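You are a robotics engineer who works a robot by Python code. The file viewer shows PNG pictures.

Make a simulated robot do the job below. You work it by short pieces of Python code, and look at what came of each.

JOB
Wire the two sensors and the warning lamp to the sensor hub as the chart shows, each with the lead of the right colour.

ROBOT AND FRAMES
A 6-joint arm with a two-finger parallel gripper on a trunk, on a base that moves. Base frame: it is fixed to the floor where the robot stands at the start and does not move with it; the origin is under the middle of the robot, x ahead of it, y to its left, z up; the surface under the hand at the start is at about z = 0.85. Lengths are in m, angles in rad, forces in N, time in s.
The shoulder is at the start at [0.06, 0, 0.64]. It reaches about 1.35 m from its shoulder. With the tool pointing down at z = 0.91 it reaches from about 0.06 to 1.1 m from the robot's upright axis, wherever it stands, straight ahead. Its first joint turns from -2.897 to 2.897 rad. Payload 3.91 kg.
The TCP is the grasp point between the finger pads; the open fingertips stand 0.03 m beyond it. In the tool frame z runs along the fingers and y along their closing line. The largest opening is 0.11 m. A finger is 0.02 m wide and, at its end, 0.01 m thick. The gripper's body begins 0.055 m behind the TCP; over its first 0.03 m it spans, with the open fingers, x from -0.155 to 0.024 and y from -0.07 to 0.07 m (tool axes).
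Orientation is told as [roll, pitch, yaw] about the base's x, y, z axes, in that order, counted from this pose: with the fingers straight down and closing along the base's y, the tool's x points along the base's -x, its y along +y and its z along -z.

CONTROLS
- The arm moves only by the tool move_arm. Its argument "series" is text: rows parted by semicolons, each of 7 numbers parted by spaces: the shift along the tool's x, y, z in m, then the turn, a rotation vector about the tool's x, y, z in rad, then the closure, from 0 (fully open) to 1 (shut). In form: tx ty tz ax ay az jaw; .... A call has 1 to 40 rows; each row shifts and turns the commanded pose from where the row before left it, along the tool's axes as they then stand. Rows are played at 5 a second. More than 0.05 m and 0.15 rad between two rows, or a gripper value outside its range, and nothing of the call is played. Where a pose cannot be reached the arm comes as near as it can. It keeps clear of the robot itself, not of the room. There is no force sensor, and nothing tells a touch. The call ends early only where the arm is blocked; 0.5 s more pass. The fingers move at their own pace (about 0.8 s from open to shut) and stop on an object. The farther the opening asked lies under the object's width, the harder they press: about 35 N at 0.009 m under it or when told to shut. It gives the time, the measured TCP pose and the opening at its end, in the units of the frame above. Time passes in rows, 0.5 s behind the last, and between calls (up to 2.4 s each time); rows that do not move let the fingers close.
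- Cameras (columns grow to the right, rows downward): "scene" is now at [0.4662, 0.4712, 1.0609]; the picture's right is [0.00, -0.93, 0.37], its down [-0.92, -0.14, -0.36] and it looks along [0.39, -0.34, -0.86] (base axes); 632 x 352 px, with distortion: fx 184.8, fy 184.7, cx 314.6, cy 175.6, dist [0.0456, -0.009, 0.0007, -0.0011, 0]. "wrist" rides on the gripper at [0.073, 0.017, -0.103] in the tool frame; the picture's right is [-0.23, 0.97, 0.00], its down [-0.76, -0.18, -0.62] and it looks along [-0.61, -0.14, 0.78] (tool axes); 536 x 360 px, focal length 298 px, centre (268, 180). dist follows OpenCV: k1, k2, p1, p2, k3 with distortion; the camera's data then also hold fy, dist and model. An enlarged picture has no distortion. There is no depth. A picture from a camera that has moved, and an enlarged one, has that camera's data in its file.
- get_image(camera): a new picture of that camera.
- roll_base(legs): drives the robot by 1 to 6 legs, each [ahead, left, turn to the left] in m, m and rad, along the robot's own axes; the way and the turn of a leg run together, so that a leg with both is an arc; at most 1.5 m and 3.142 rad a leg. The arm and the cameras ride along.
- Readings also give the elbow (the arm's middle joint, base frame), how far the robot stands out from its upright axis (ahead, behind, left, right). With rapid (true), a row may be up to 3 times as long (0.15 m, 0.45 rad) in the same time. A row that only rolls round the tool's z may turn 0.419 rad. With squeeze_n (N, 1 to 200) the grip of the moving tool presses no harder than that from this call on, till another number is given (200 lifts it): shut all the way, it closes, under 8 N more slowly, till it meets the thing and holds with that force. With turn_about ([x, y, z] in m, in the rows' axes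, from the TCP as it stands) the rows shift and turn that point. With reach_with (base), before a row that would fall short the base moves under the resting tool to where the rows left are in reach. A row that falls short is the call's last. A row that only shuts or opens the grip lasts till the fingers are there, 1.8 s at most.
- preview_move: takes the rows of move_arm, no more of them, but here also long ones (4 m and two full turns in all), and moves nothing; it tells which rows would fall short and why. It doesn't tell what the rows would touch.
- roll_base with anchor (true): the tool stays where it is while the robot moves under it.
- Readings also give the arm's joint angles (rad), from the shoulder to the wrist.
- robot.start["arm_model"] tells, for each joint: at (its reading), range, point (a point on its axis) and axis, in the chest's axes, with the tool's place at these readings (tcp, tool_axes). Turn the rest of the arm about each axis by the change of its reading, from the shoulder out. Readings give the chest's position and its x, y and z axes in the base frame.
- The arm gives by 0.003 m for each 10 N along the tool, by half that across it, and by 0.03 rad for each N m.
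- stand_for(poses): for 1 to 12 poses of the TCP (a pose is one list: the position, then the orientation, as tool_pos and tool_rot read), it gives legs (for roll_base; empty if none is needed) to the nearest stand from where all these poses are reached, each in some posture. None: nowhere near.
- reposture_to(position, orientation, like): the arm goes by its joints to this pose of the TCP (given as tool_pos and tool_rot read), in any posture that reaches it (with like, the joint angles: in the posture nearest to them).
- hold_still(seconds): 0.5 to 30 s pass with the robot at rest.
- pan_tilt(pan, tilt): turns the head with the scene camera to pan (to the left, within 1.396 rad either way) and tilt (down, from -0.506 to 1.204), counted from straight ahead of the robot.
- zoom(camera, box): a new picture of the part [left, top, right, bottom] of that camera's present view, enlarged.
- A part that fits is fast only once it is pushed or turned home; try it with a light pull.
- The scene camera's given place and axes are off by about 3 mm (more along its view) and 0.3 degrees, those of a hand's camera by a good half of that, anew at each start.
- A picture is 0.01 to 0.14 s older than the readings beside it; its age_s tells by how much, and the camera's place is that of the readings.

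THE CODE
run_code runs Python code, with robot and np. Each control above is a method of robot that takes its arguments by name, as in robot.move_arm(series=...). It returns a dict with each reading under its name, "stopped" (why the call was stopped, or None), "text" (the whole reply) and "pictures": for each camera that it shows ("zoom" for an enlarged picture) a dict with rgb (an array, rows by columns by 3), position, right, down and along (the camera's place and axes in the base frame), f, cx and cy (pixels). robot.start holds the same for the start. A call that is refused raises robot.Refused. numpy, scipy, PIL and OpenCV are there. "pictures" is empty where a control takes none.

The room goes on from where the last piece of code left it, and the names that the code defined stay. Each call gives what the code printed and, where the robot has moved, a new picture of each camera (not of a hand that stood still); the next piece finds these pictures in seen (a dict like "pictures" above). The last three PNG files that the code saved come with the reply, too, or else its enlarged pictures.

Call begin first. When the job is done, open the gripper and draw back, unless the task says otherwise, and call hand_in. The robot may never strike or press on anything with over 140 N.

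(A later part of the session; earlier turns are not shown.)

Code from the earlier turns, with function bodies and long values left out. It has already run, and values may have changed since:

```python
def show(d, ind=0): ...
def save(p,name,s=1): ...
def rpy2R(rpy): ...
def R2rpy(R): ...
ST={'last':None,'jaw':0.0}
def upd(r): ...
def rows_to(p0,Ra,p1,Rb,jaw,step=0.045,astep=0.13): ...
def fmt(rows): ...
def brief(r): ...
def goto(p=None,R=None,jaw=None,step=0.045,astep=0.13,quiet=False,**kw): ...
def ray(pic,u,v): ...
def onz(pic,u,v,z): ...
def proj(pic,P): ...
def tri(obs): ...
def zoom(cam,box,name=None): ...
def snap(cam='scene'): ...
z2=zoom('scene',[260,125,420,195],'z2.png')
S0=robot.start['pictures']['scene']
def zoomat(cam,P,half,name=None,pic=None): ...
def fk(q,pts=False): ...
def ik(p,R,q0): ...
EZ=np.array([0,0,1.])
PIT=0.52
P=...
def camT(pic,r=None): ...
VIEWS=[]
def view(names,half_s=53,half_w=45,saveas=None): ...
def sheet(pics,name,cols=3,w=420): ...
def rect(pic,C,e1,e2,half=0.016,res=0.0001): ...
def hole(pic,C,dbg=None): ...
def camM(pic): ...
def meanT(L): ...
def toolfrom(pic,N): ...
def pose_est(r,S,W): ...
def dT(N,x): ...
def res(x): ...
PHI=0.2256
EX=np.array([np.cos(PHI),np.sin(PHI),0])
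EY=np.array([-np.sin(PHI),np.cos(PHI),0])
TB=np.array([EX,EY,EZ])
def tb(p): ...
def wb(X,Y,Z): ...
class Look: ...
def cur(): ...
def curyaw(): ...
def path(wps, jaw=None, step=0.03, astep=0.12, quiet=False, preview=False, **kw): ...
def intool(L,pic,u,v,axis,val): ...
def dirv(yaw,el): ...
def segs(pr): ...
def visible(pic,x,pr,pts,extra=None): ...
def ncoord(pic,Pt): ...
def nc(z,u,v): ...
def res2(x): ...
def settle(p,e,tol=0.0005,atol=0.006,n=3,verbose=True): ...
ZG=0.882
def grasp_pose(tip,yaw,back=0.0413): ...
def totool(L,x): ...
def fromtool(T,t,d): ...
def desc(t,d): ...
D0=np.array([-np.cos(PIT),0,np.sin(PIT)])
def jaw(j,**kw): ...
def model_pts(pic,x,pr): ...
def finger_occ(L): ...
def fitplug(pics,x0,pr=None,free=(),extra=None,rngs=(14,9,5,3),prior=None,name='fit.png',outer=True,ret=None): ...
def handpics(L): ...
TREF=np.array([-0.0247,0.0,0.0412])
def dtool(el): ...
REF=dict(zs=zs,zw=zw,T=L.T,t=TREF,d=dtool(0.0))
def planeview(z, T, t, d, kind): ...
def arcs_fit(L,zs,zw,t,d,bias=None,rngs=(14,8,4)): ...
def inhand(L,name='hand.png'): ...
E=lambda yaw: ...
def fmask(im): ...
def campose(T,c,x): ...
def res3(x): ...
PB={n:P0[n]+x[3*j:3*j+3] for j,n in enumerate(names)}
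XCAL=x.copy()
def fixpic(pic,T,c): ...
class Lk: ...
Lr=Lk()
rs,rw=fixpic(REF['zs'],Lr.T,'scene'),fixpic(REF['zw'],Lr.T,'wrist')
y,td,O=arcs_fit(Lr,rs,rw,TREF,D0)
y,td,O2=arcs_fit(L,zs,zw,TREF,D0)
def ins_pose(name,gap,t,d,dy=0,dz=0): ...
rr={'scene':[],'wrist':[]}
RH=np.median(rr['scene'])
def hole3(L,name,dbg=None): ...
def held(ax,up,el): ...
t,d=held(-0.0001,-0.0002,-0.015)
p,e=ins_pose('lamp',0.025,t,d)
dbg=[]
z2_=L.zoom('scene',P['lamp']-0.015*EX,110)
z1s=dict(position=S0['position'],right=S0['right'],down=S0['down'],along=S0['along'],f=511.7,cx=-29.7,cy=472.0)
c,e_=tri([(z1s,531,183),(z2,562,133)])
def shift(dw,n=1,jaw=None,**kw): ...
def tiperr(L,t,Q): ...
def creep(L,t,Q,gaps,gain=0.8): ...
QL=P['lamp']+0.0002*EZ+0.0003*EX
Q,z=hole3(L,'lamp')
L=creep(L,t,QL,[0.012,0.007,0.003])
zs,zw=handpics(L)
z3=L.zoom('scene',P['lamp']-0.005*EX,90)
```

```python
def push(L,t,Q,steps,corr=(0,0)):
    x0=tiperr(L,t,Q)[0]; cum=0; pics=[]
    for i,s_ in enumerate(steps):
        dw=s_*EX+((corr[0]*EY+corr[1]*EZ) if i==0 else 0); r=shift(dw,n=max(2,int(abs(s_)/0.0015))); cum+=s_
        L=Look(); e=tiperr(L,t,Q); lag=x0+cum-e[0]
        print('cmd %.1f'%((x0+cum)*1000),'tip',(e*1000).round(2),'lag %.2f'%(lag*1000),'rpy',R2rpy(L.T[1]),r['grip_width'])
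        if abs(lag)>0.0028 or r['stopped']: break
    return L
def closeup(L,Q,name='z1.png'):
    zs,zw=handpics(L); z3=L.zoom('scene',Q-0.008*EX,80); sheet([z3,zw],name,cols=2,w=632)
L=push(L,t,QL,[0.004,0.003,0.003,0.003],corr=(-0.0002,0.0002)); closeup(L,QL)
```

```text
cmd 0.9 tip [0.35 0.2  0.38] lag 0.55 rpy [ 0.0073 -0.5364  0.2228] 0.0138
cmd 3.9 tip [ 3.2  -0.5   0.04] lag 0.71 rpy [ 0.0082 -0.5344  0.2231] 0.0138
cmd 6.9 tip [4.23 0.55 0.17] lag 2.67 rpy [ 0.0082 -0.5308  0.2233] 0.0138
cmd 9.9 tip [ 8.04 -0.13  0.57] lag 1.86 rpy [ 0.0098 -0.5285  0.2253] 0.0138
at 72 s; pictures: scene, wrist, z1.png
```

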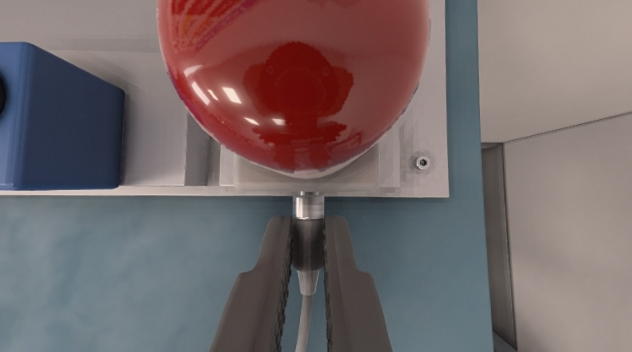

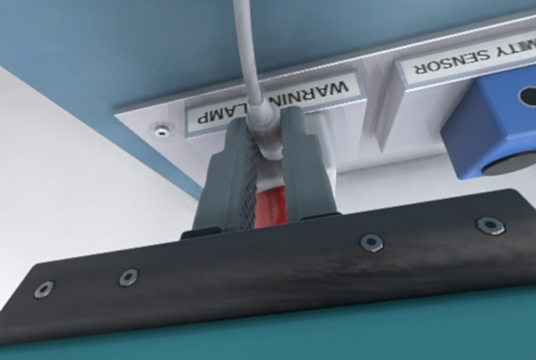

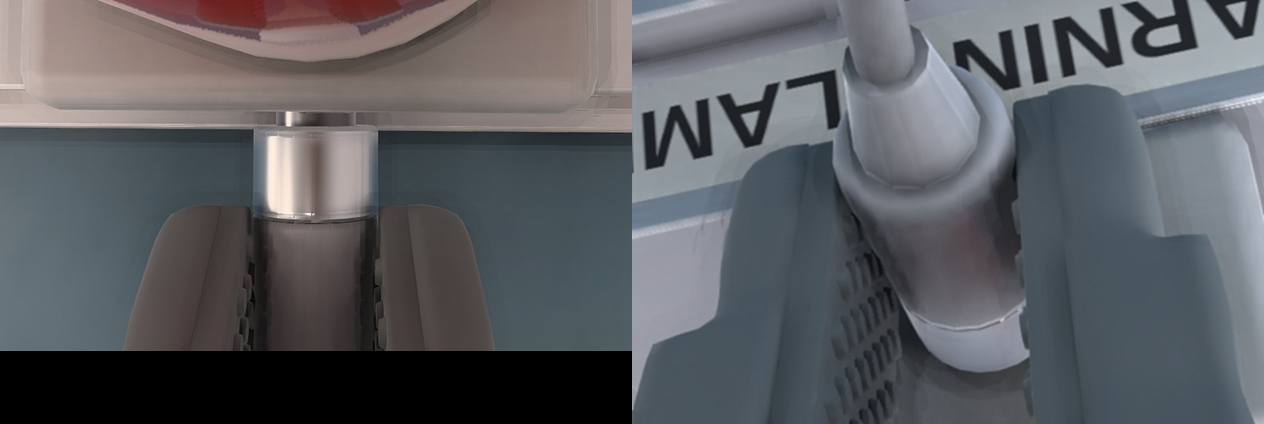

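```python
L=push(L,t,QL,[0.002]); z4=L.zoom('scene',QL-0.008*EX,80)
L=push(L,t,QL,[0.002]); z5=L.zoom('scene',QL-0.008*EX,80)
sheet([z4,z5],'z1.png',cols=2,w=632)
```

```text
cmd 10.0 tip [ 9.23 -0.4   0.04] lag 0.82 rpy [ 0.0087 -0.5279  0.2244] 0.0138
cmd 11.2 tip [ 9.68 -0.25  0.71] lag 1.55 rpy [ 0.0085 -0.5276  0.2239] 0.0138
at 73 s; pictures: scene, wrist, z1.png
```

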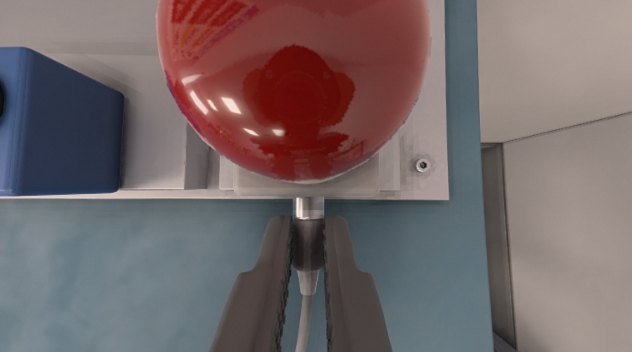

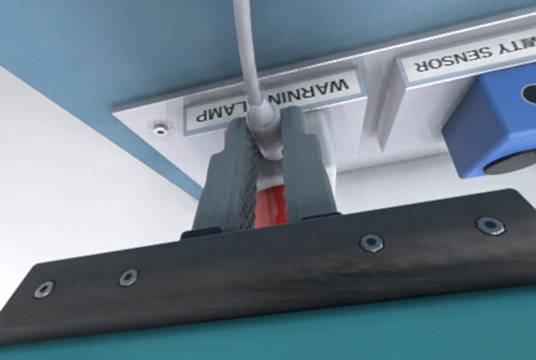

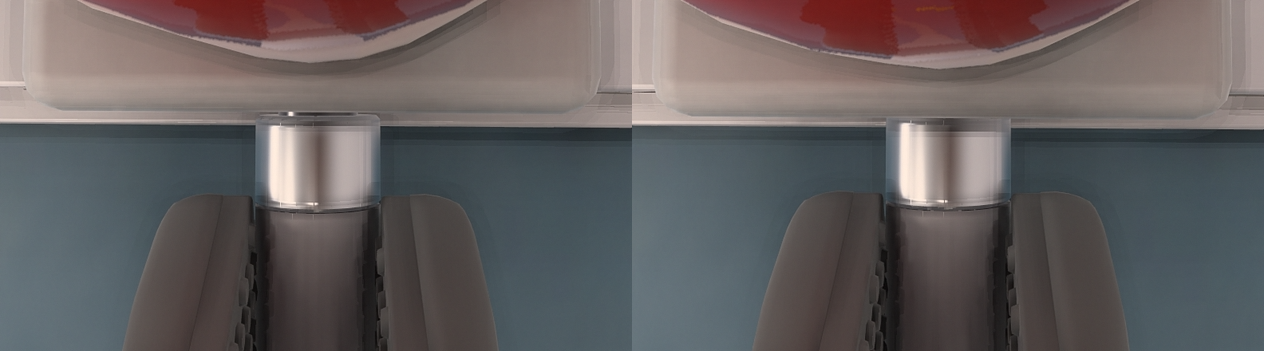

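```python
L=push(L,t,QL,[0.0015]); z4=L.zoom('scene',QL-0.008*EX,80)
pics=[z4]
for s_ in (-0.003,-0.0025,-0.0015):
    L=push(L,t,QL,[s_]); pics.append(L.zoom('scene',QL-0.008*EX,80))
sheet(pics,'z1.png',cols=2,w=632)
```

```text
cmd 11.2 tip [9.87 0.   0.19] lag 1.31 rpy [ 0.0105 -0.5202  0.2252] 0.0138
cmd 6.9 tip [10.14 -0.14  0.21] lag -3.28 rpy [ 0.0081 -0.526   0.224 ] 0.0138
cmd 7.6 tip [ 9.67 -0.16  0.18] lag -2.03 rpy [ 0.0078 -0.5309  0.2236] 0.0138
cmd 8.2 tip [ 9.79  0.16 -0.08] lag -1.61 rpy [ 0.0079 -0.5391  0.2232] 0.0138
at 75 s; pictures: scene, wrist, z1.png
```

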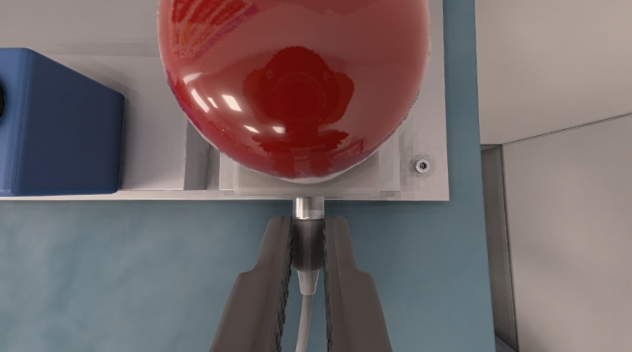

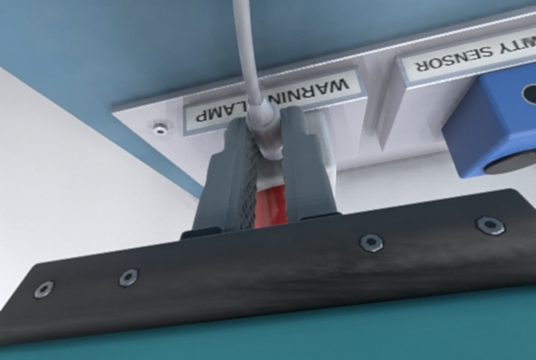

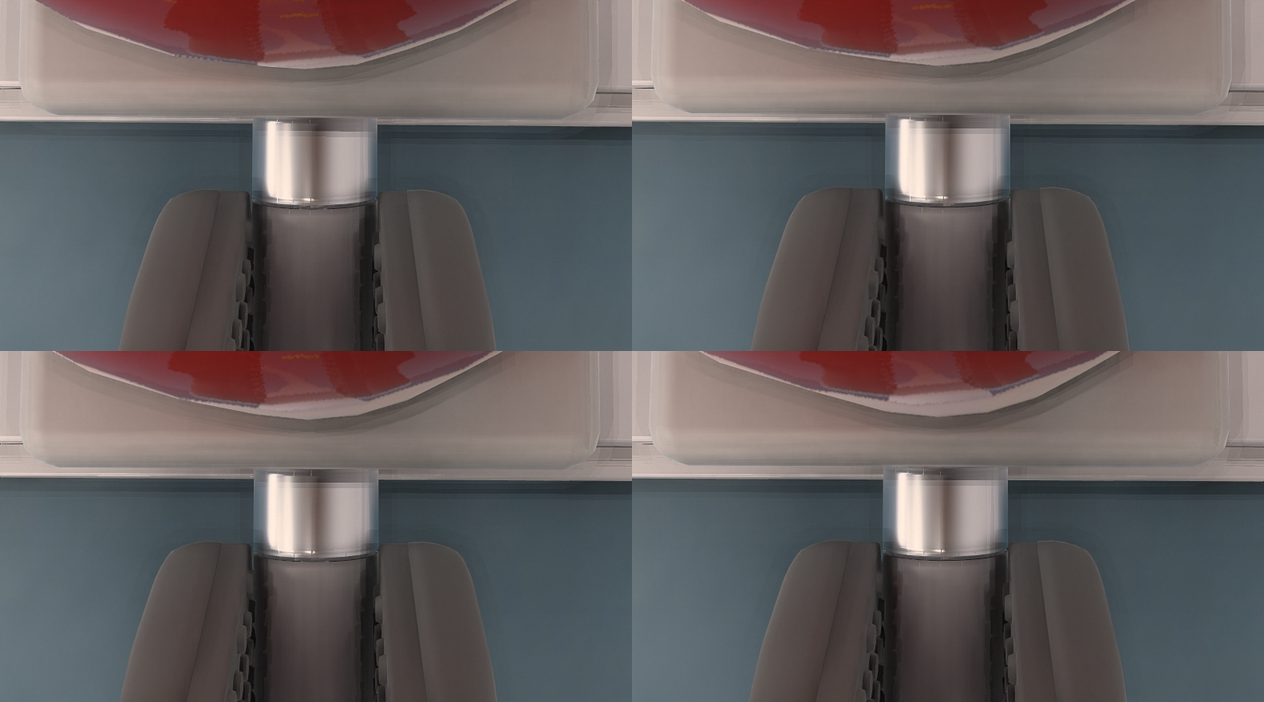

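```python
def release(open_=0.68):
    jaw(open_); 
    r=upd(robot.move_arm(series=fmt([[0,0,-0.008,0,0,0,open_]]*2+[[0,0,-0.017,0,0,0,open_]]*2)))
    return Look()
shift(0.0015*EX,2)
L=release(); z1_=L.zoom('scene',QL-0.02*EX,70); z2_=L.zoom('wrist',QL-0.02*EX,70); sheet([z1_,z2_],'z1.png',cols=2,w=632)
path([(wb(0.62,-0.25,1.03),E(0)),(wb(0.56,-0.05,1.12),[0,-0.4,PHI])])
L=Look(); save(L.S,'s.png',2); LO=L
```

```text
t 76.1 pos [0.8278, -0.125, 0.9252] rot [0.009, -0.536, 0.222] grip 0.0349 q [0.223, 0.161, 0.0, 1.703, 0.319, 0.812, -0.613] stopped None
t 81.1 pos [0.5585, 0.0771, 1.1193] rot [0.0, -0.398, 0.218] grip 0.0349 q [-0.141, -0.279, 0.0, 1.775, 0.031, 1.248, -0.082] stopped None
at 81 s; pictures: scene, wrist, z1.png, s.png
```

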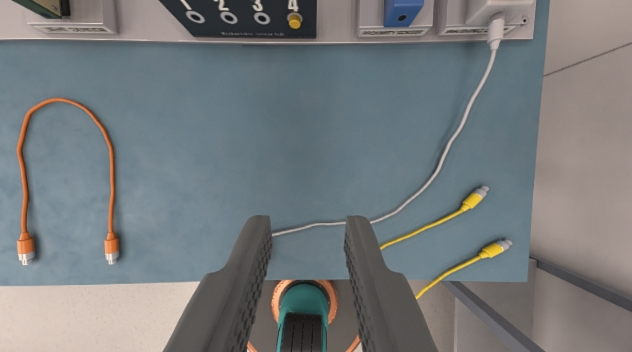

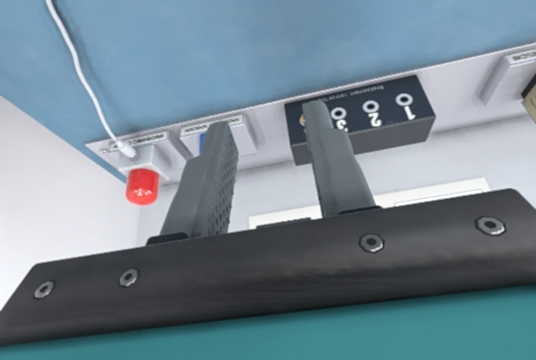

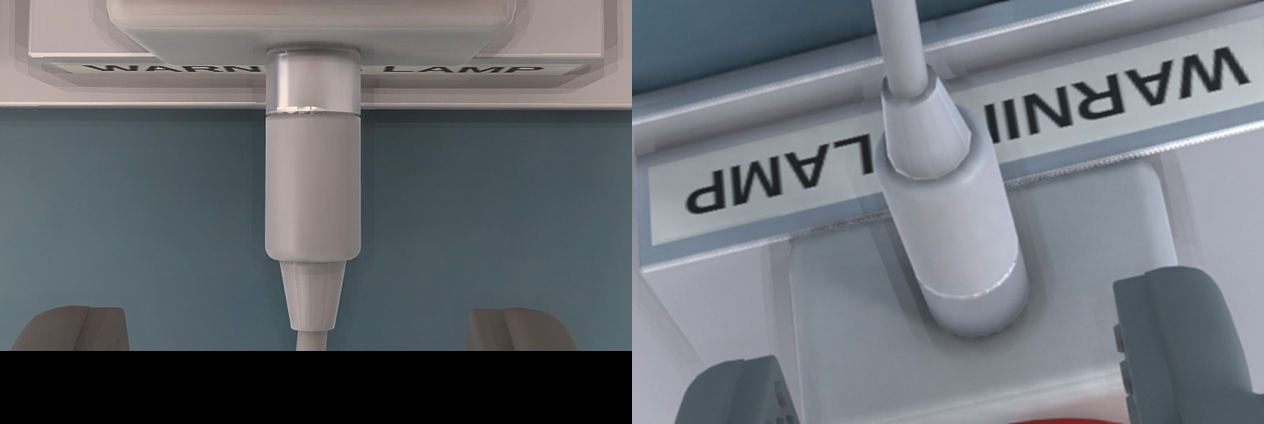

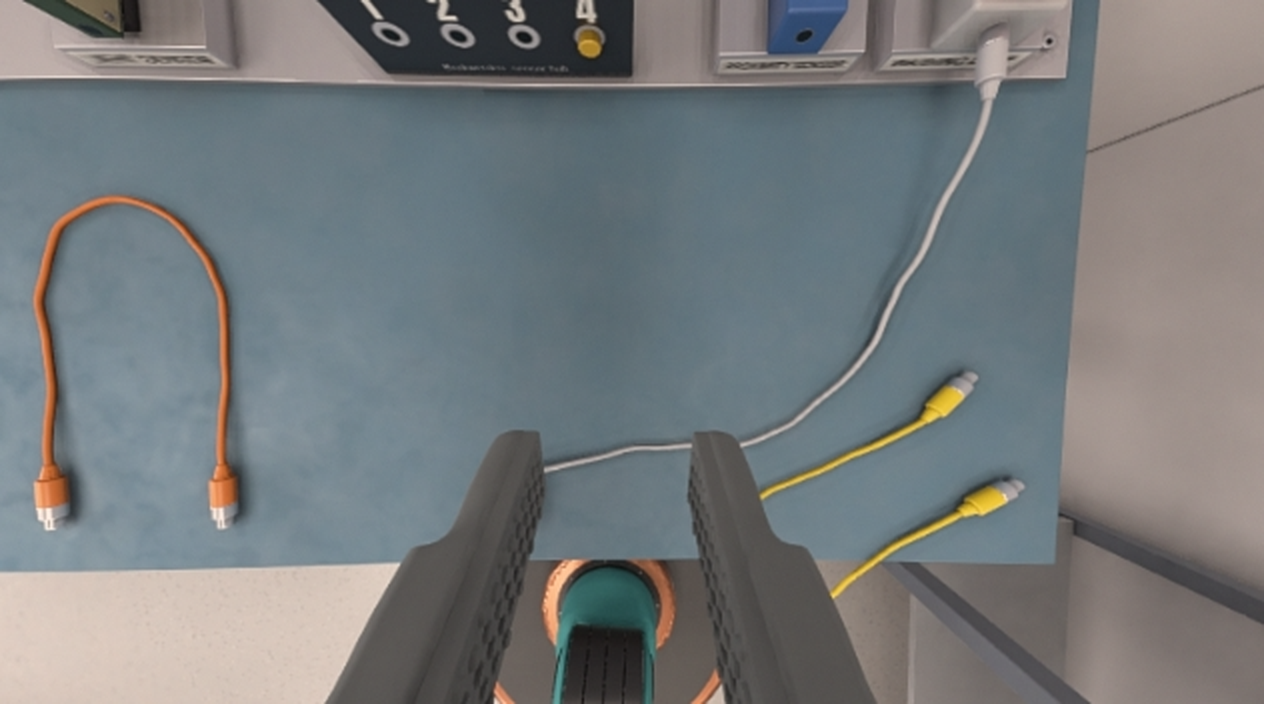

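```python
path([(wb(0.44,-0.1,1.08),[0,-0.4,PHI])],jaw=0.0)
L=Look(); save(L.S,'s.png',2); LO=L
z1_=L.zoom('scene',wb(0.44,-0.13,0.85),140,'z1.png')
```

```text
t 82.7 pos [0.4519, 0.0007, 1.0791] rot [-0.001, -0.401, 0.229] grip 0.1101 q [0.058, -0.475, 0.0, 1.981, 0.117, 1.25, -0.3] stopped None
at 83 s; pictures: scene, wrist, s.png, z1.png
```

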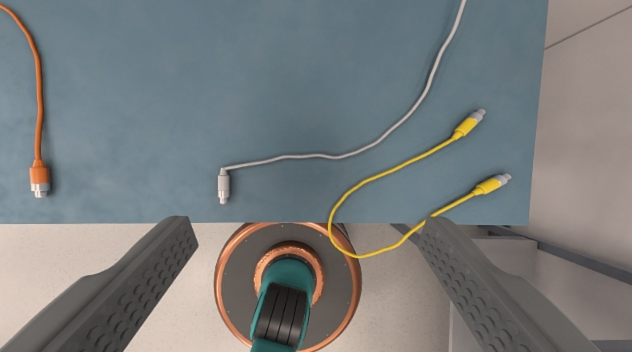

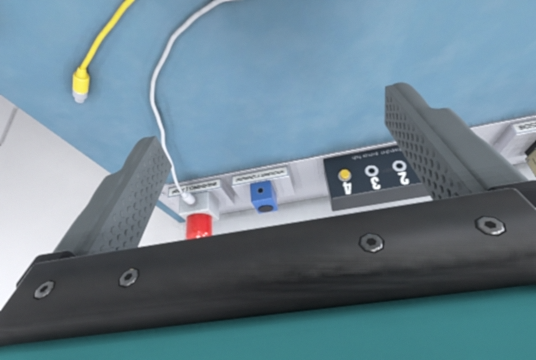

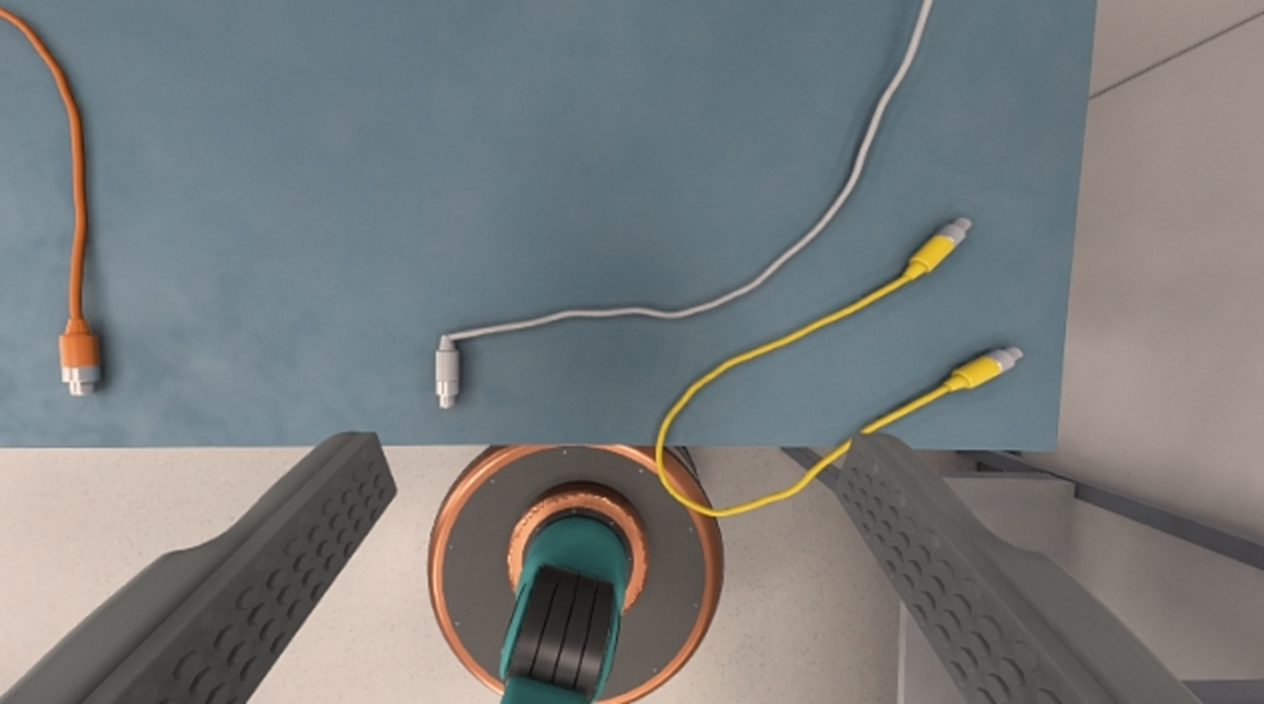

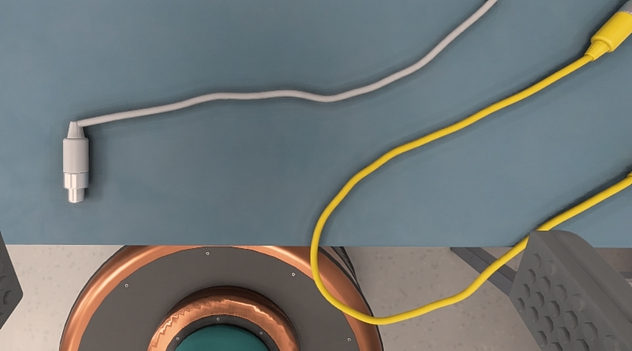

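```python
ZP=0.8581
for n,(u,v) in dict(gBtip=(223.5,203.5),gBrear=(222.5,169),y1tip=(483,110.5),y1rear=(455,137),y2tip=(510,176),y2rear=(473,193),loop=(360,257),edge=(300,222.5)).items(): print(n,tb(onz(LO.S,u,v,ZP if n!='edge' else .85)))
def polylen(pic,pts,z=0.853): 
    Q=np.array([onz(pic,u,v,z) for u,v in pts]); return np.linalg.norm(np.diff(Q,axis=0),axis=1).sum()
print('yellow',polylen(LO.S,[(455,137),(400,166),(360,183),(340,200),(330,225),(334,243),(347,254),(360,257),(397,246),(420,224),(473,193)]))
def locate(L,tip,yaw,name='fit.png',rngs=(25,14,8,4,3),half=90):
    x0=np.r_[tip[:2],ZP,yaw,0]; z=L.zoom('scene',x0[:3]-0.025*dirv(yaw,0),half)
    x,_,e,sd=fitplug([z],x0,rngs=rngs,outer=False,extra=finger_occ(L),prior=(x0,np.array([.01,.01,1e-5,.3,1e-4])),name=name)
    print('plug tip',tb(x[:3]),'yaw-PHI %.3f'%(x[3]-PHI),'e %.2f'%e); return x[:3],x[3],z
tipB=onz(LO.S,223.5,203.5,ZP); dB=tipB-onz(LO.S,222.5,169,ZP); yawB=np.arctan2(dB[1],dB[0])%(2*np.pi); print(yawB-PHI)
gp,ge=grasp_pose(tipB,yawB); ge[2]=PHI+np.pi-0.13
print(ik(gp,rpy2R(ge),[-.3,0,0,2,0,1.7,-2.9]))
wps=[(wb(0.54,0.02,0.99),E(0.3)),(wb(0.52,0.02,0.96),E(np.pi/2)),(gp+0.05*EZ,ge)]
path(wps,preview=True)
```

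```text
gBtip [0.4225 0.0365 0.8581]
gBrear [0.4757 0.0367 0.8581]
y1tip [ 0.5638 -0.3505  0.8581]
y1rear [ 0.5255 -0.3132  0.8581]
y2tip [ 0.4677 -0.3961  0.8581]
y2rear [ 0.4414 -0.3445  0.8581]
loop [ 0.3382 -0.176   0.8581]
edge [ 0.3899 -0.0806  0.85  ]
yellow 0.5267135641996256
3.1459805850462925
(array([-0.2963, -0.0995,  0.    ,  2.0776,  0.0996,  1.6741, -2.9565]), np.float64(9.589677428106532e-24))
31 every row is in reach
at 83 s; pictures: scene, wrist
```

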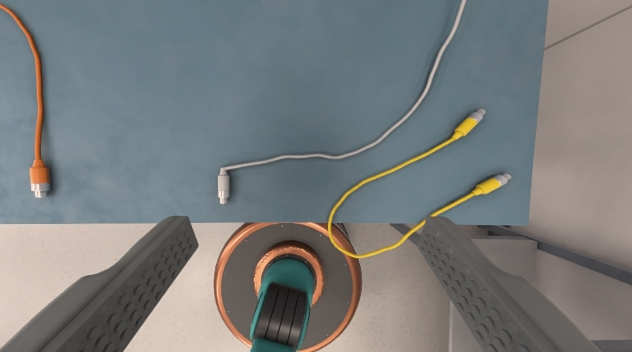

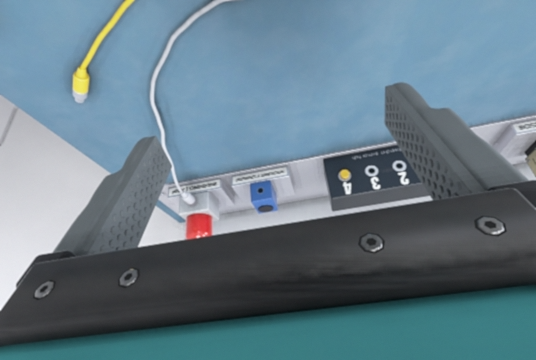

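```python
def grasp_pose(tip,yaw,tyaw=None,s=0.031):
    tyaw=yaw if tyaw is None else tyaw
    p=np.array(tip)-s*dirv(yaw,0)-0.0105*dirv(tyaw,0); p[2]=ZG; return p,[0,-PIT,tyaw]
TY=PHI+np.pi-0.11
gp,ge=grasp_pose(tipB,yawB,TY)
path([(wb(0.54,0.02,0.99),E(0.3)),(wb(0.52,0.02,0.96),E(np.pi/2)),(gp+0.04*EZ,ge)],jaw=0.64)
L=Look(); tipB,yawB,z=locate(L,tipB,yawB)
```

```text
t 89.4 pos [0.4427, 0.1381, 0.9213] rot [0.001, -0.516, -3.022] grip 0.04 q [-0.302, -0.126, 0.0, 2.025, 0.089, 1.751, -2.967] stopped None
plug tip [0.424  0.0363 0.8581] yaw-PHI 3.119 e 0.23
at 89 s; pictures: scene, wrist, fit.png
```

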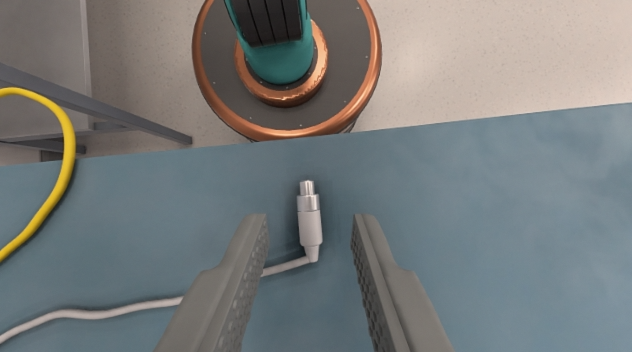

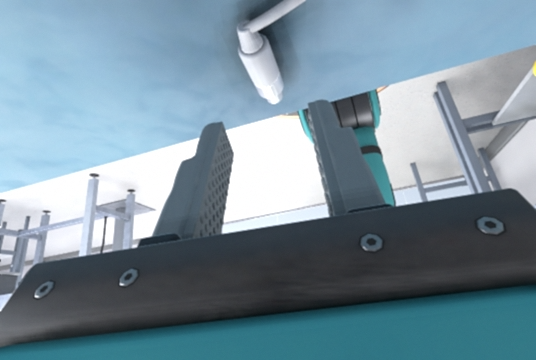

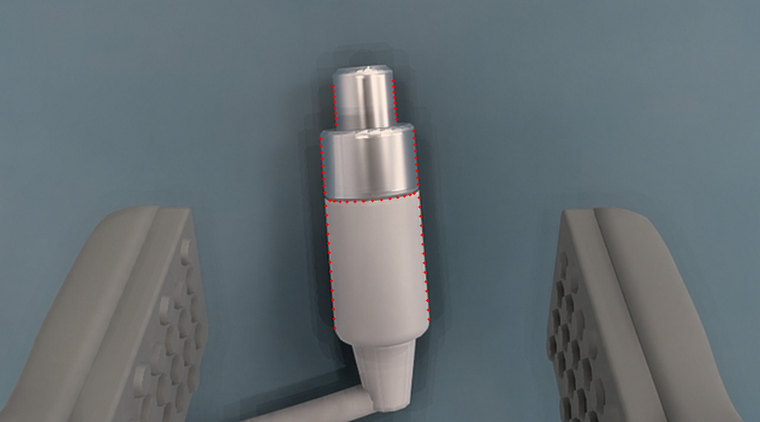

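```python
BIAS=np.array([-0.0001,-0.0001,0.005])
def pick(tip,yaw,tyaw=None,lift=0.035):
    gp,ge=grasp_pose(tip,yaw,tyaw)
    path([(gp+0.008*EZ,ge)],step=0.012,quiet=True); L=Look()
    dp=gp-L.T[0]; print('to go',(tb(dp)*1000).round(1)); shift(dp,3); L=Look()
    print('err',(tb(gp-L.T[0])*1000).round(1),R2rpy(L.T[1]))
    if L.T[0][2]>ZG+0.0008: shift((ZG-L.T[0][2])*EZ,2); L=Look(); print('err',(tb(gp-L.T[0])*1000).round(1))
    a=L.S
    jaw(0.8); jaw(1.0); L=Look(); print('closed at',tb(L.T[0]),R2rpy(L.T[1])); inhand(L,'hand0.png')
    shift(lift*EZ,4); L=Look(); return L,inhand(L)
L,(t,d)=pick(tipB,yawB,TY)
```

```text
to go [ 0.1 -0.2 -8.4]
err [-0.  -0.1 -0.2] [ 0.0022 -0.5206 -3.033 ]
t 92.1 pos [0.4455, 0.1376, 0.8817] rot [0.005, -0.522, -3.032] grip 0.0218 q [-0.297, -0.101, 0.0, 2.077, 0.091, 1.677, -2.967] stopped None
t 92.7 pos [0.4455, 0.1369, 0.8817] rot [0.004, -0.525, -3.031] grip 0.0142 q [-0.295, -0.101, 0.0, 2.077, 0.091, 1.679, -2.969] stopped None
closed at [0.4655 0.0342 0.882 ] [ 0.0035 -0.5241 -3.0327]
axial, up (mm), pitch up (mrad): [  0.01   0.08 -13.72] tip [-24.5377   0.      41.501 ]
axial, up (mm), pitch up (mrad): [  0.03   0.31 -20.06] tip [-24.561    0.      41.4853]
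at 94 s; pictures: scene, wrist, hand0.png, hand.png
```

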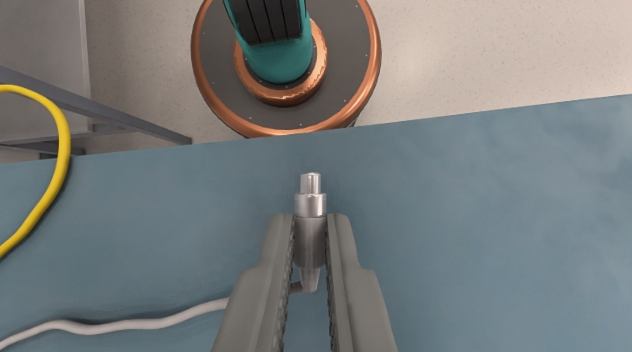

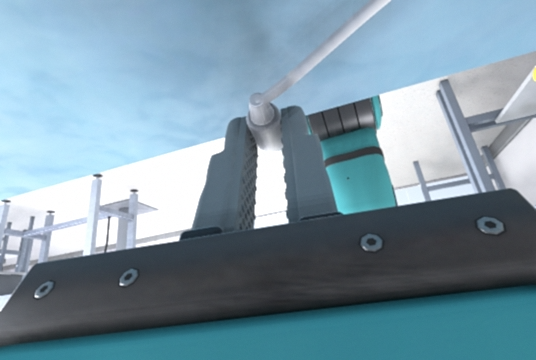

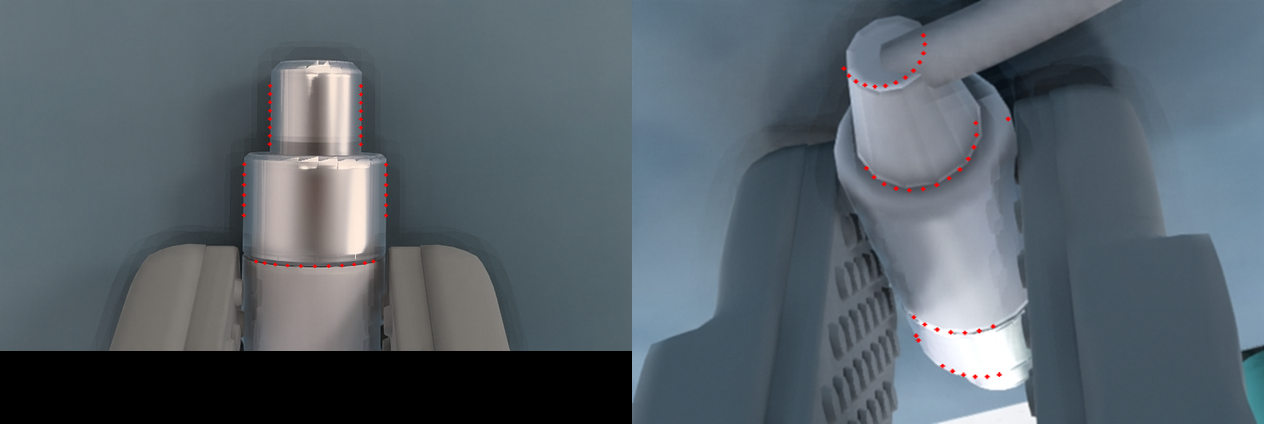

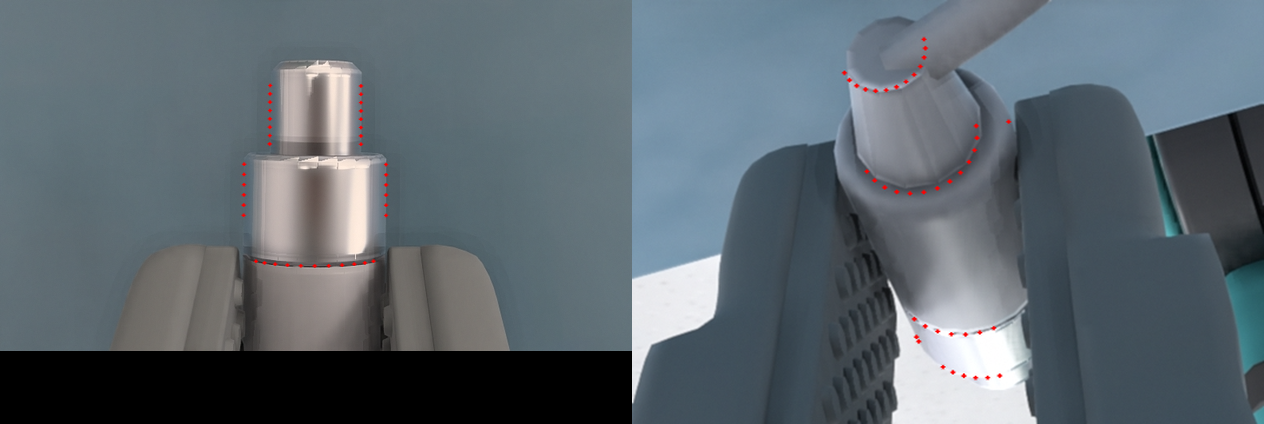

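```python
t,d=held(0,-0.0001,-0.008)
path([(wb(0.53,0.07,0.922),E(np.pi/2+0.3))],astep=0.1); L=Look(); a=L.S
path([(wb(0.62,0.10,0.925),E(0.8)),(wb(0.70,0.085,0.925),E(0.1))],step=0.015,astep=0.1); L=Look(); b=L.S
p,e=ins_pose('p2',0.04,t,d); path([(p,e)],step=0.01); L=Look(); inhand(L)
sheet([a,b],'s.png',cols=2,w=632)
dbg=[];Q,z=hole3(L,'p2',dbg); print('seen tip-hole',(tiperr(L,t,Q)*1000).round(2))
```

```text
t 96.8 pos [0.5014, 0.1861, 0.9212] rot [-0.003, -0.526, 2.101] grip 0.0141 q [-0.195, -0.134, 0.0, 2.035, 0.499, 1.442, -2.021] stopped None
t 100.9 pos [0.6627, 0.2397, 0.9247] rot [-0.01, -0.522, 0.33] grip 0.0142 q [-0.393, -0.061, 0.0, 1.955, -0.063, 0.724, 0.101] stopped None
t 102.1 pos [0.693, 0.225, 0.9232] rot [0.002, -0.525, 0.225] grip 0.0142 q [-0.365, -0.021, 0.0, 1.916, -0.101, 0.724, 0.199] stopped None
axial, up (mm), pitch up (mrad): [  0.24   0.02 -17.96] tip [-24.6374   0.      41.7801]
hole on plane [ 0.   -0.34  0.45] r 5.474 res 0.025 by size [ 0.24 -0.32 -0.03]
seen tip-hole [-40.33  -0.03  -1.44]
at 102 s; pictures: scene, wrist, hand.png, s.png
```

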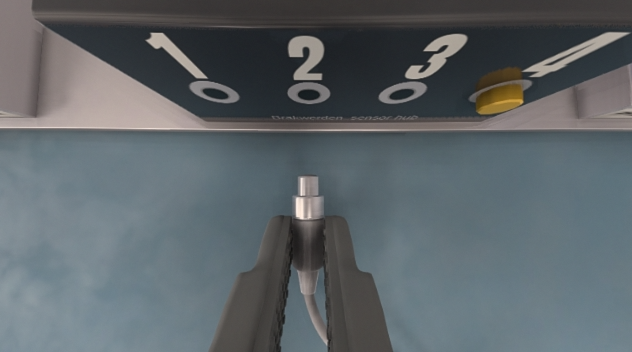

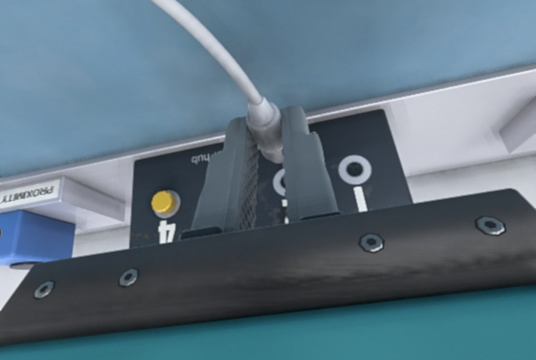

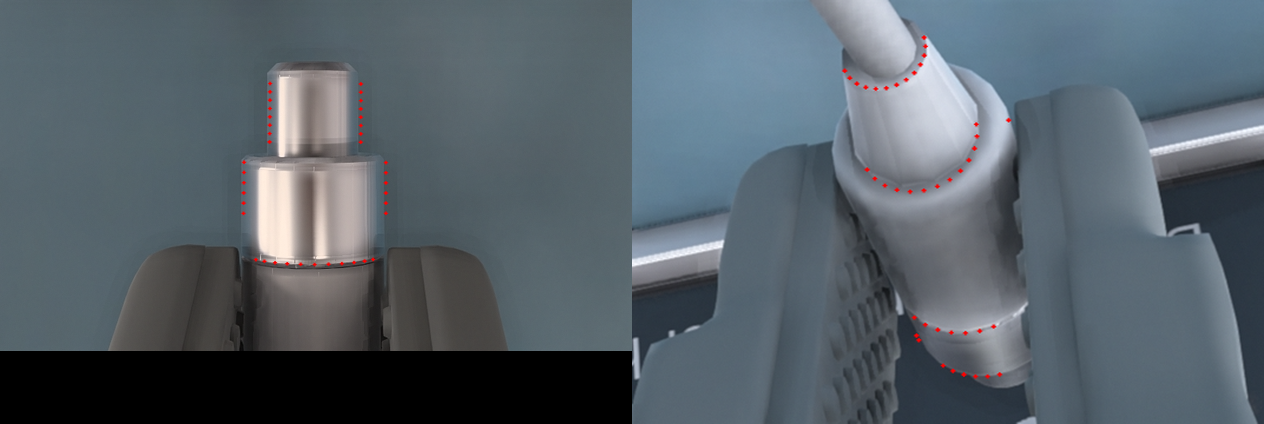

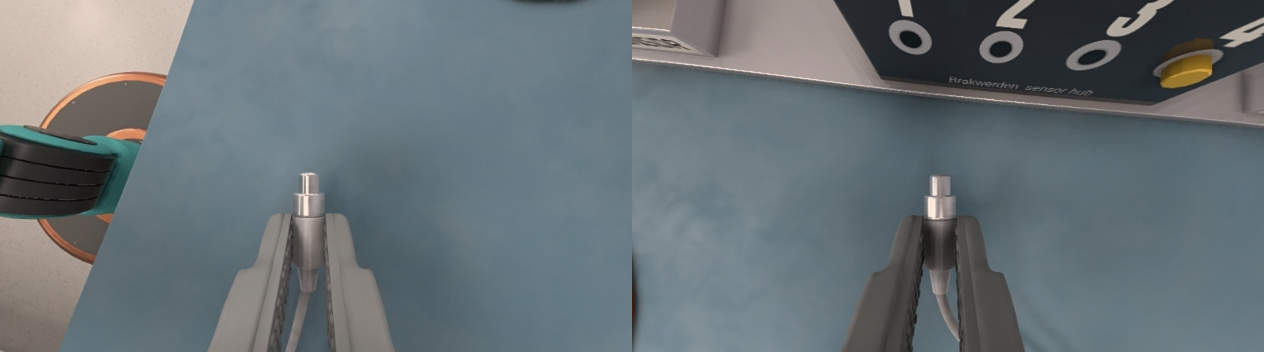

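```python
t,d=held(0,-0.0001,-0.011); t=t+np.array([0,0.00025,0]); Q2=P['p2'].copy()
L=creep(L,t,Q2,[0.03,0.022],gain=0.7)
Q,z=hole3(L,'p2'); print('seen tip-hole',(tiperr(L,t,Q)*1000).round(2))
L=creep(L,t,Q2,[0.015],gain=0.6)
Q,z=hole3(L,'p2'); print('seen tip-hole',(tiperr(L,t,Q)*1000).round(2))
L=creep(L,t,Q2,[0.009,0.003],gain=0.5); closeup(L,Q2)
```

```text
gap 0.03 tip-hole mm [-30.86  -0.52  -0.53] rpy [ 0.0023 -0.525   0.2244]
gap 0.022 tip-hole mm [-22.25  -0.56   0.04] rpy [ 0.0023 -0.5246  0.2246]
hole on plane [-0.   -0.49 -1.32] r 5.602 res 0.025 by size [-0.48 -0.55  0.33]
seen tip-hole [-21.77  -0.01  -0.29]
gap 0.015 tip-hole mm [-14.35   0.56   0.17] rpy [ 0.0026 -0.5249  0.2244]
hole on plane [ 0.   -0.21  0.54] r 5.505 res 0.031 by size [-0.01 -0.21  0.56]
seen tip-hole [-14.34   0.77  -0.39]
gap 0.009 tip-hole mm [-8.76  0.2  -0.18] rpy [ 0.0029 -0.5262  0.2238]
gap 0.003 tip-hole mm [-3.64  0.76  0.24] rpy [ 0.0021 -0.5247  0.2246]
at 107 s; pictures: scene, wrist, z1.png
```

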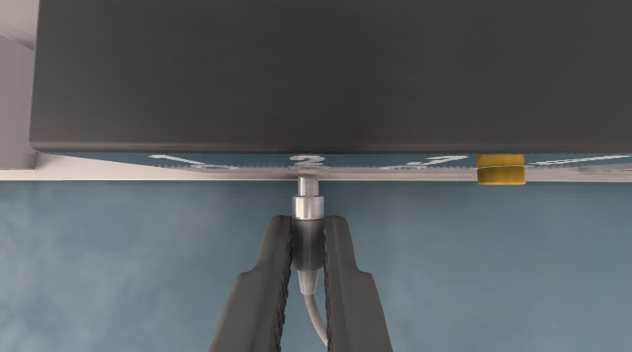

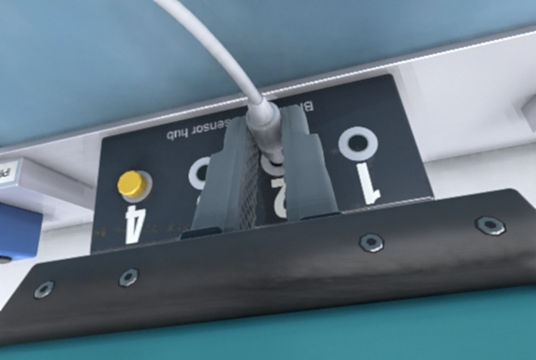

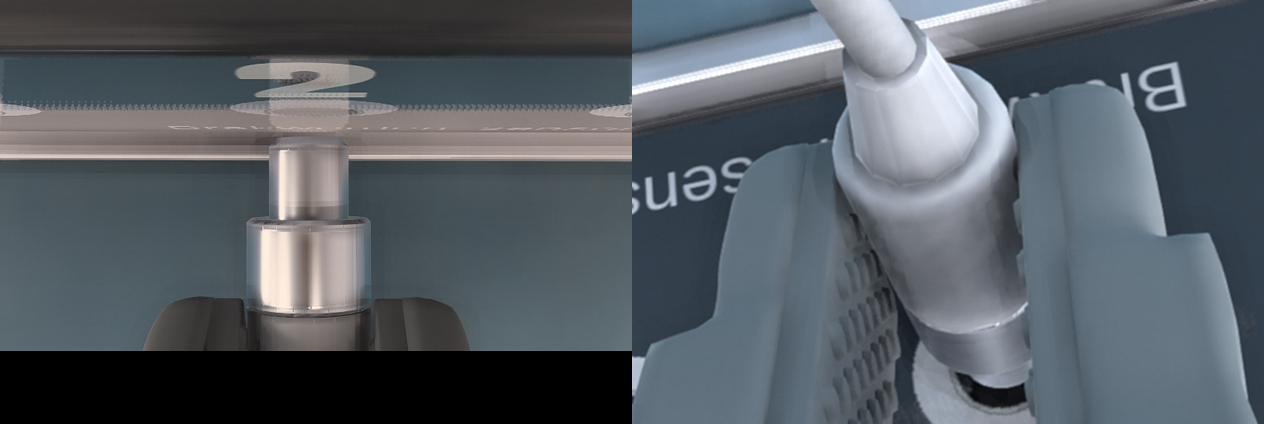

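```python
def seat(L,t,Q,corr=(0,0),name='z1.png'):
    e0=tiperr(L,t,Q)[0]; cmd=e0; pics=[]
    def step(s_,c=(0,0)):
        nonlocal cmd,L
        r=shift(s_*EX+c[0]*EY+c[1]*EZ,n=max(2,int(abs(s_)/0.0015))); cmd+=s_; L=Look(); e=tiperr(L,t,Q)
        print('cmd %.1f'%(cmd*1000),'tip',(e*1000).round(2),'lag %.1f'%((cmd-e[0])*1000),'rpy',R2rpy(L.T[1]),r['grip_width']); return e
    step(-0.0008-e0,corr)
    for s_ in (0.003,0.003,0.003,0.003,0.0025,0.0015):
        e=step(s_)
        if cmd-e[0]>0.0035 and e[0]<0.003: print('NOT ENTERING'); break
        if cmd-e[0]>0.0052: break
    pics.append(L.zoom('scene',Q-0.008*EX,80)); pics.append(handpics(L)[1]); sheet(pics,name,cols=2,w=632)
    return L,cmd
L,cmd=seat(L,t,Q2,corr=(-0.0007,0))
```

```text
cmd -0.8 tip [-0.58 -0.27 -0.05] lag -0.2 rpy [ 0.0025 -0.5253  0.2241] 0.0141
cmd 2.2 tip [1.8  0.09 0.75] lag 0.4 rpy [ 0.0032 -0.5219  0.2237] 0.0141
cmd 5.2 tip [3.91 0.41 0.21] lag 1.3 rpy [ 0.0031 -0.5197  0.2225] 0.0141
cmd 8.2 tip [ 5.28 -0.5  -0.23] lag 2.9 rpy [ 0.0046 -0.514   0.2238] 0.0141
cmd 11.2 tip [ 8.79 -0.21  0.03] lag 2.4 rpy [ 0.0038 -0.5147  0.2242] 0.0141
cmd 13.7 tip [ 9.58 -0.08 -0.16] lag 4.1 rpy [ 0.0031 -0.5145  0.2231] 0.0141
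cmd 15.2 tip [ 9.69 -0.22 -0.08] lag 5.5 rpy [ 0.0033 -0.5114  0.2224] 0.0141
at 111 s; pictures: scene, wrist, z1.png
```

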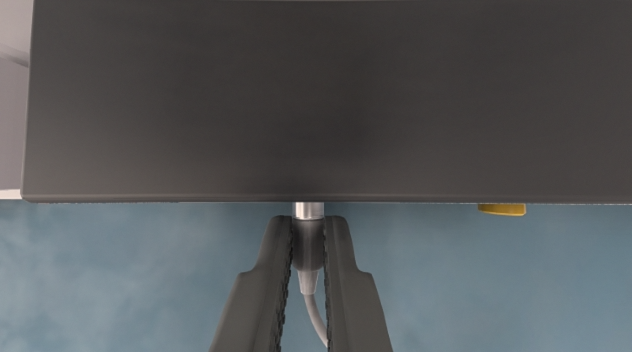

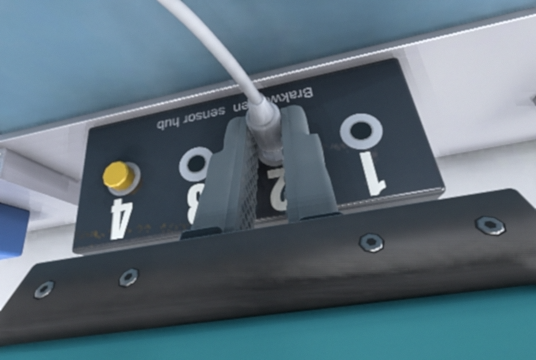

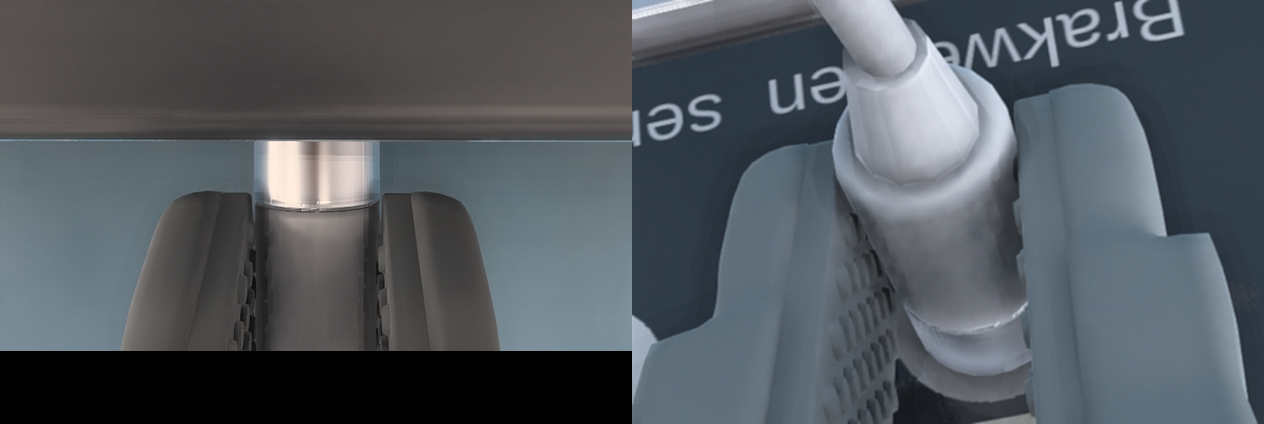

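```python
def finish(L,t,Q,cmd,open_=0.72,name='z1.png'):
    e=tiperr(L,t,Q)[0]; back=cmd-0.0098+0.0016
    shift(-back*EX,4); L=Look(); print('pulled: cmd %.1f'%((cmd-back)*1000),'tip',(tiperr(L,t,Q)*1000).round(2),R2rpy(L.T[1]))
    shift(0.0022*EX,2); L=Look(); print('neutral: tip',(tiperr(L,t,Q)*1000).round(2),R2rpy(L.T[1]))
    L=release(open_); a=L.zoom('scene',Q-0.02*EX,70); b=L.zoom('wrist',Q-0.02*EX,70); sheet([a,b],name,cols=2,w=632); return L
L=finish(L,t,Q2,cmd)
path([(wb(0.66,0.04,1.02),E(0)),(wb(0.52,-0.14,1.10),[0,-0.4,PHI])],jaw=0.72); jaw(0.0)
L=Look(); save(L.S,'s.png',2); LO=L
```

```text
pulled: cmd 8.2 tip [ 9.64  0.18 -0.66] [ 0.0035 -0.5208  0.2231]
neutral: tip [ 9.61  0.13 -0.29] [ 0.0036 -0.5234  0.2224]
t 113.6 pos [0.7437, 0.2372, 0.926] rot [0.0, -0.521, 0.223] grip 0.031 q [-0.353, 0.063, 0.0, 1.819, -0.093, 0.742, 0.182] stopped None
t 118.0 pos [0.5377, -0.0221, 1.0968] rot [0.003, -0.407, 0.231] grip 0.031 q [0.103, -0.323, 0.0, 1.85, 0.141, 1.23, -0.354] stopped None
t 118.8 pos [0.5382, -0.0221, 1.0973] rot [0.003, -0.397, 0.231] grip 0.1096 q [0.101, -0.319, 0.0, 1.843, 0.136, 1.243, -0.351] stopped None
at 119 s; pictures: scene, wrist, z1.png, s.png
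```

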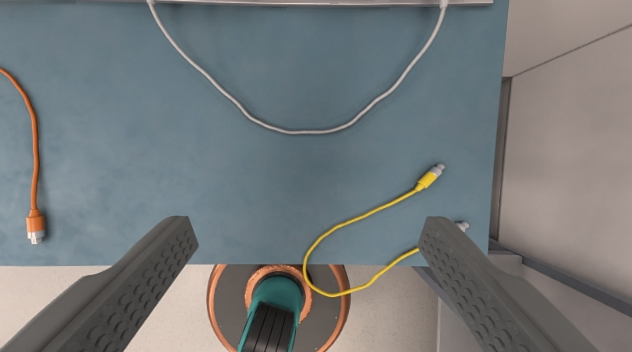

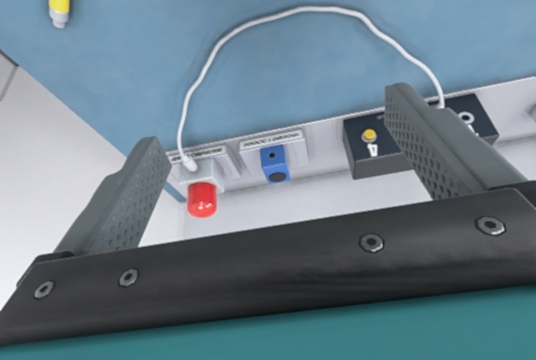

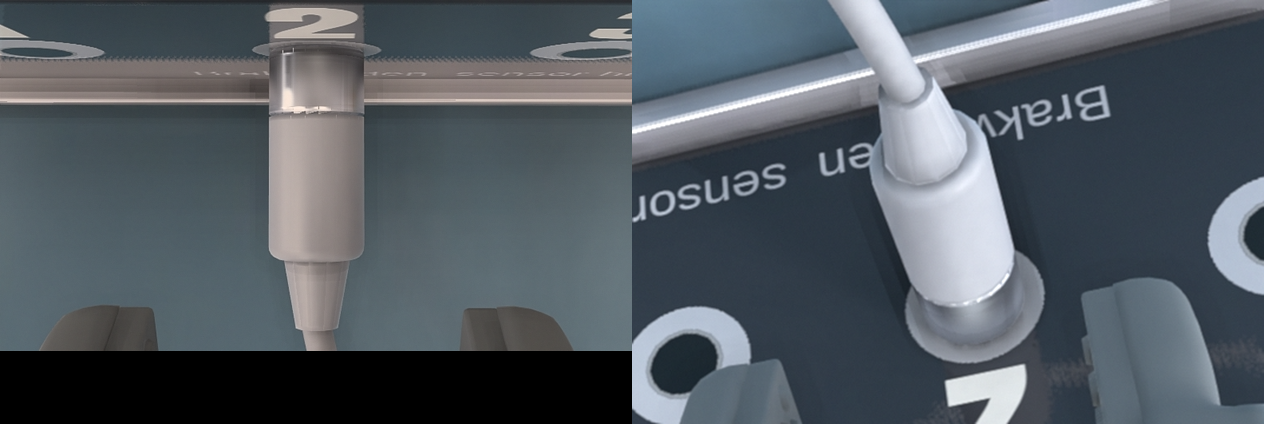

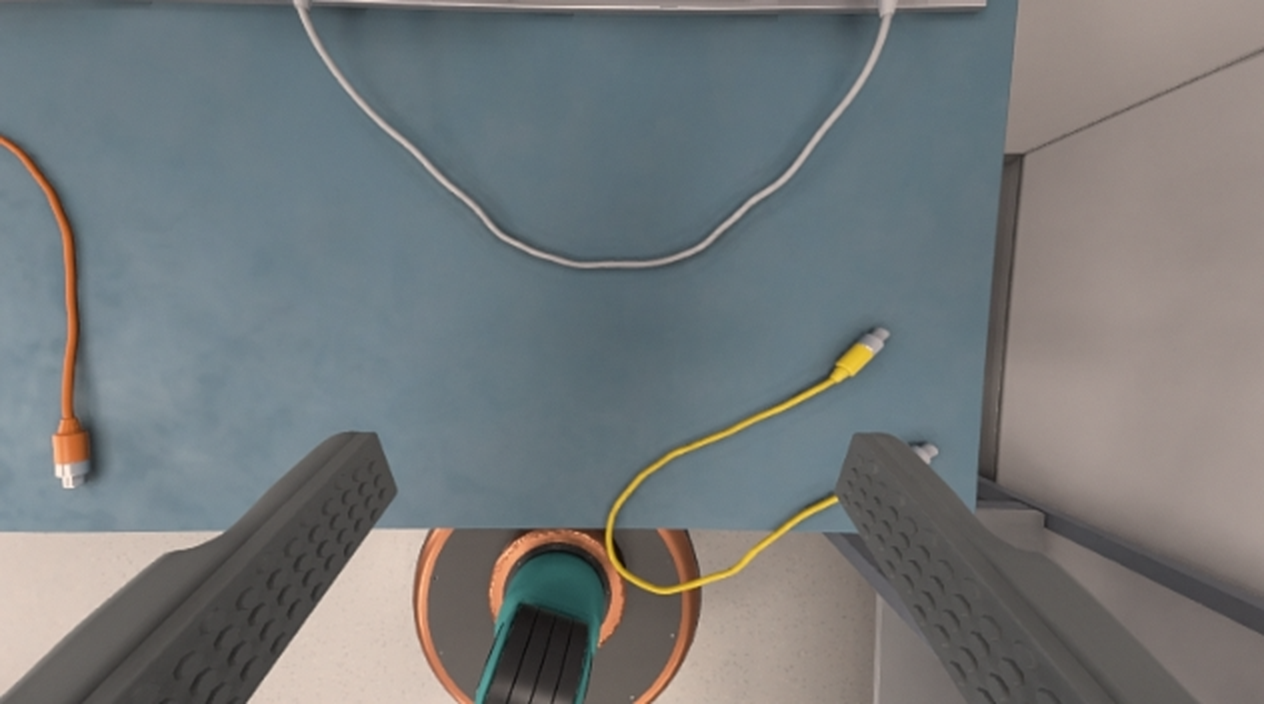

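```python
tipY=wb(0.5638,-0.3505,ZP); yawY=PHI-0.772
gp,ge=grasp_pose(tipY,yawY)
path([(gp+0.10*EZ,ge),(gp+0.04*EZ,ge)],jaw=0.64)
L=Look(); tipY,yawY,z=locate(L,tipY,yawY,rngs=(30,25,14,8,4,3))
```

```text
t 121.2 pos [0.5926, -0.1941, 0.9214] rot [0.007, -0.523, -0.554] grip 0.0399 q [0.309, -0.194, 0.0, 2.087, -0.168, 0.744, 0.335] stopped None
plug tip [ 0.563  -0.3483  0.8581] yaw-PHI -0.751 e 0.22
at 121 s; pictures: scene, wrist, fit.png
```

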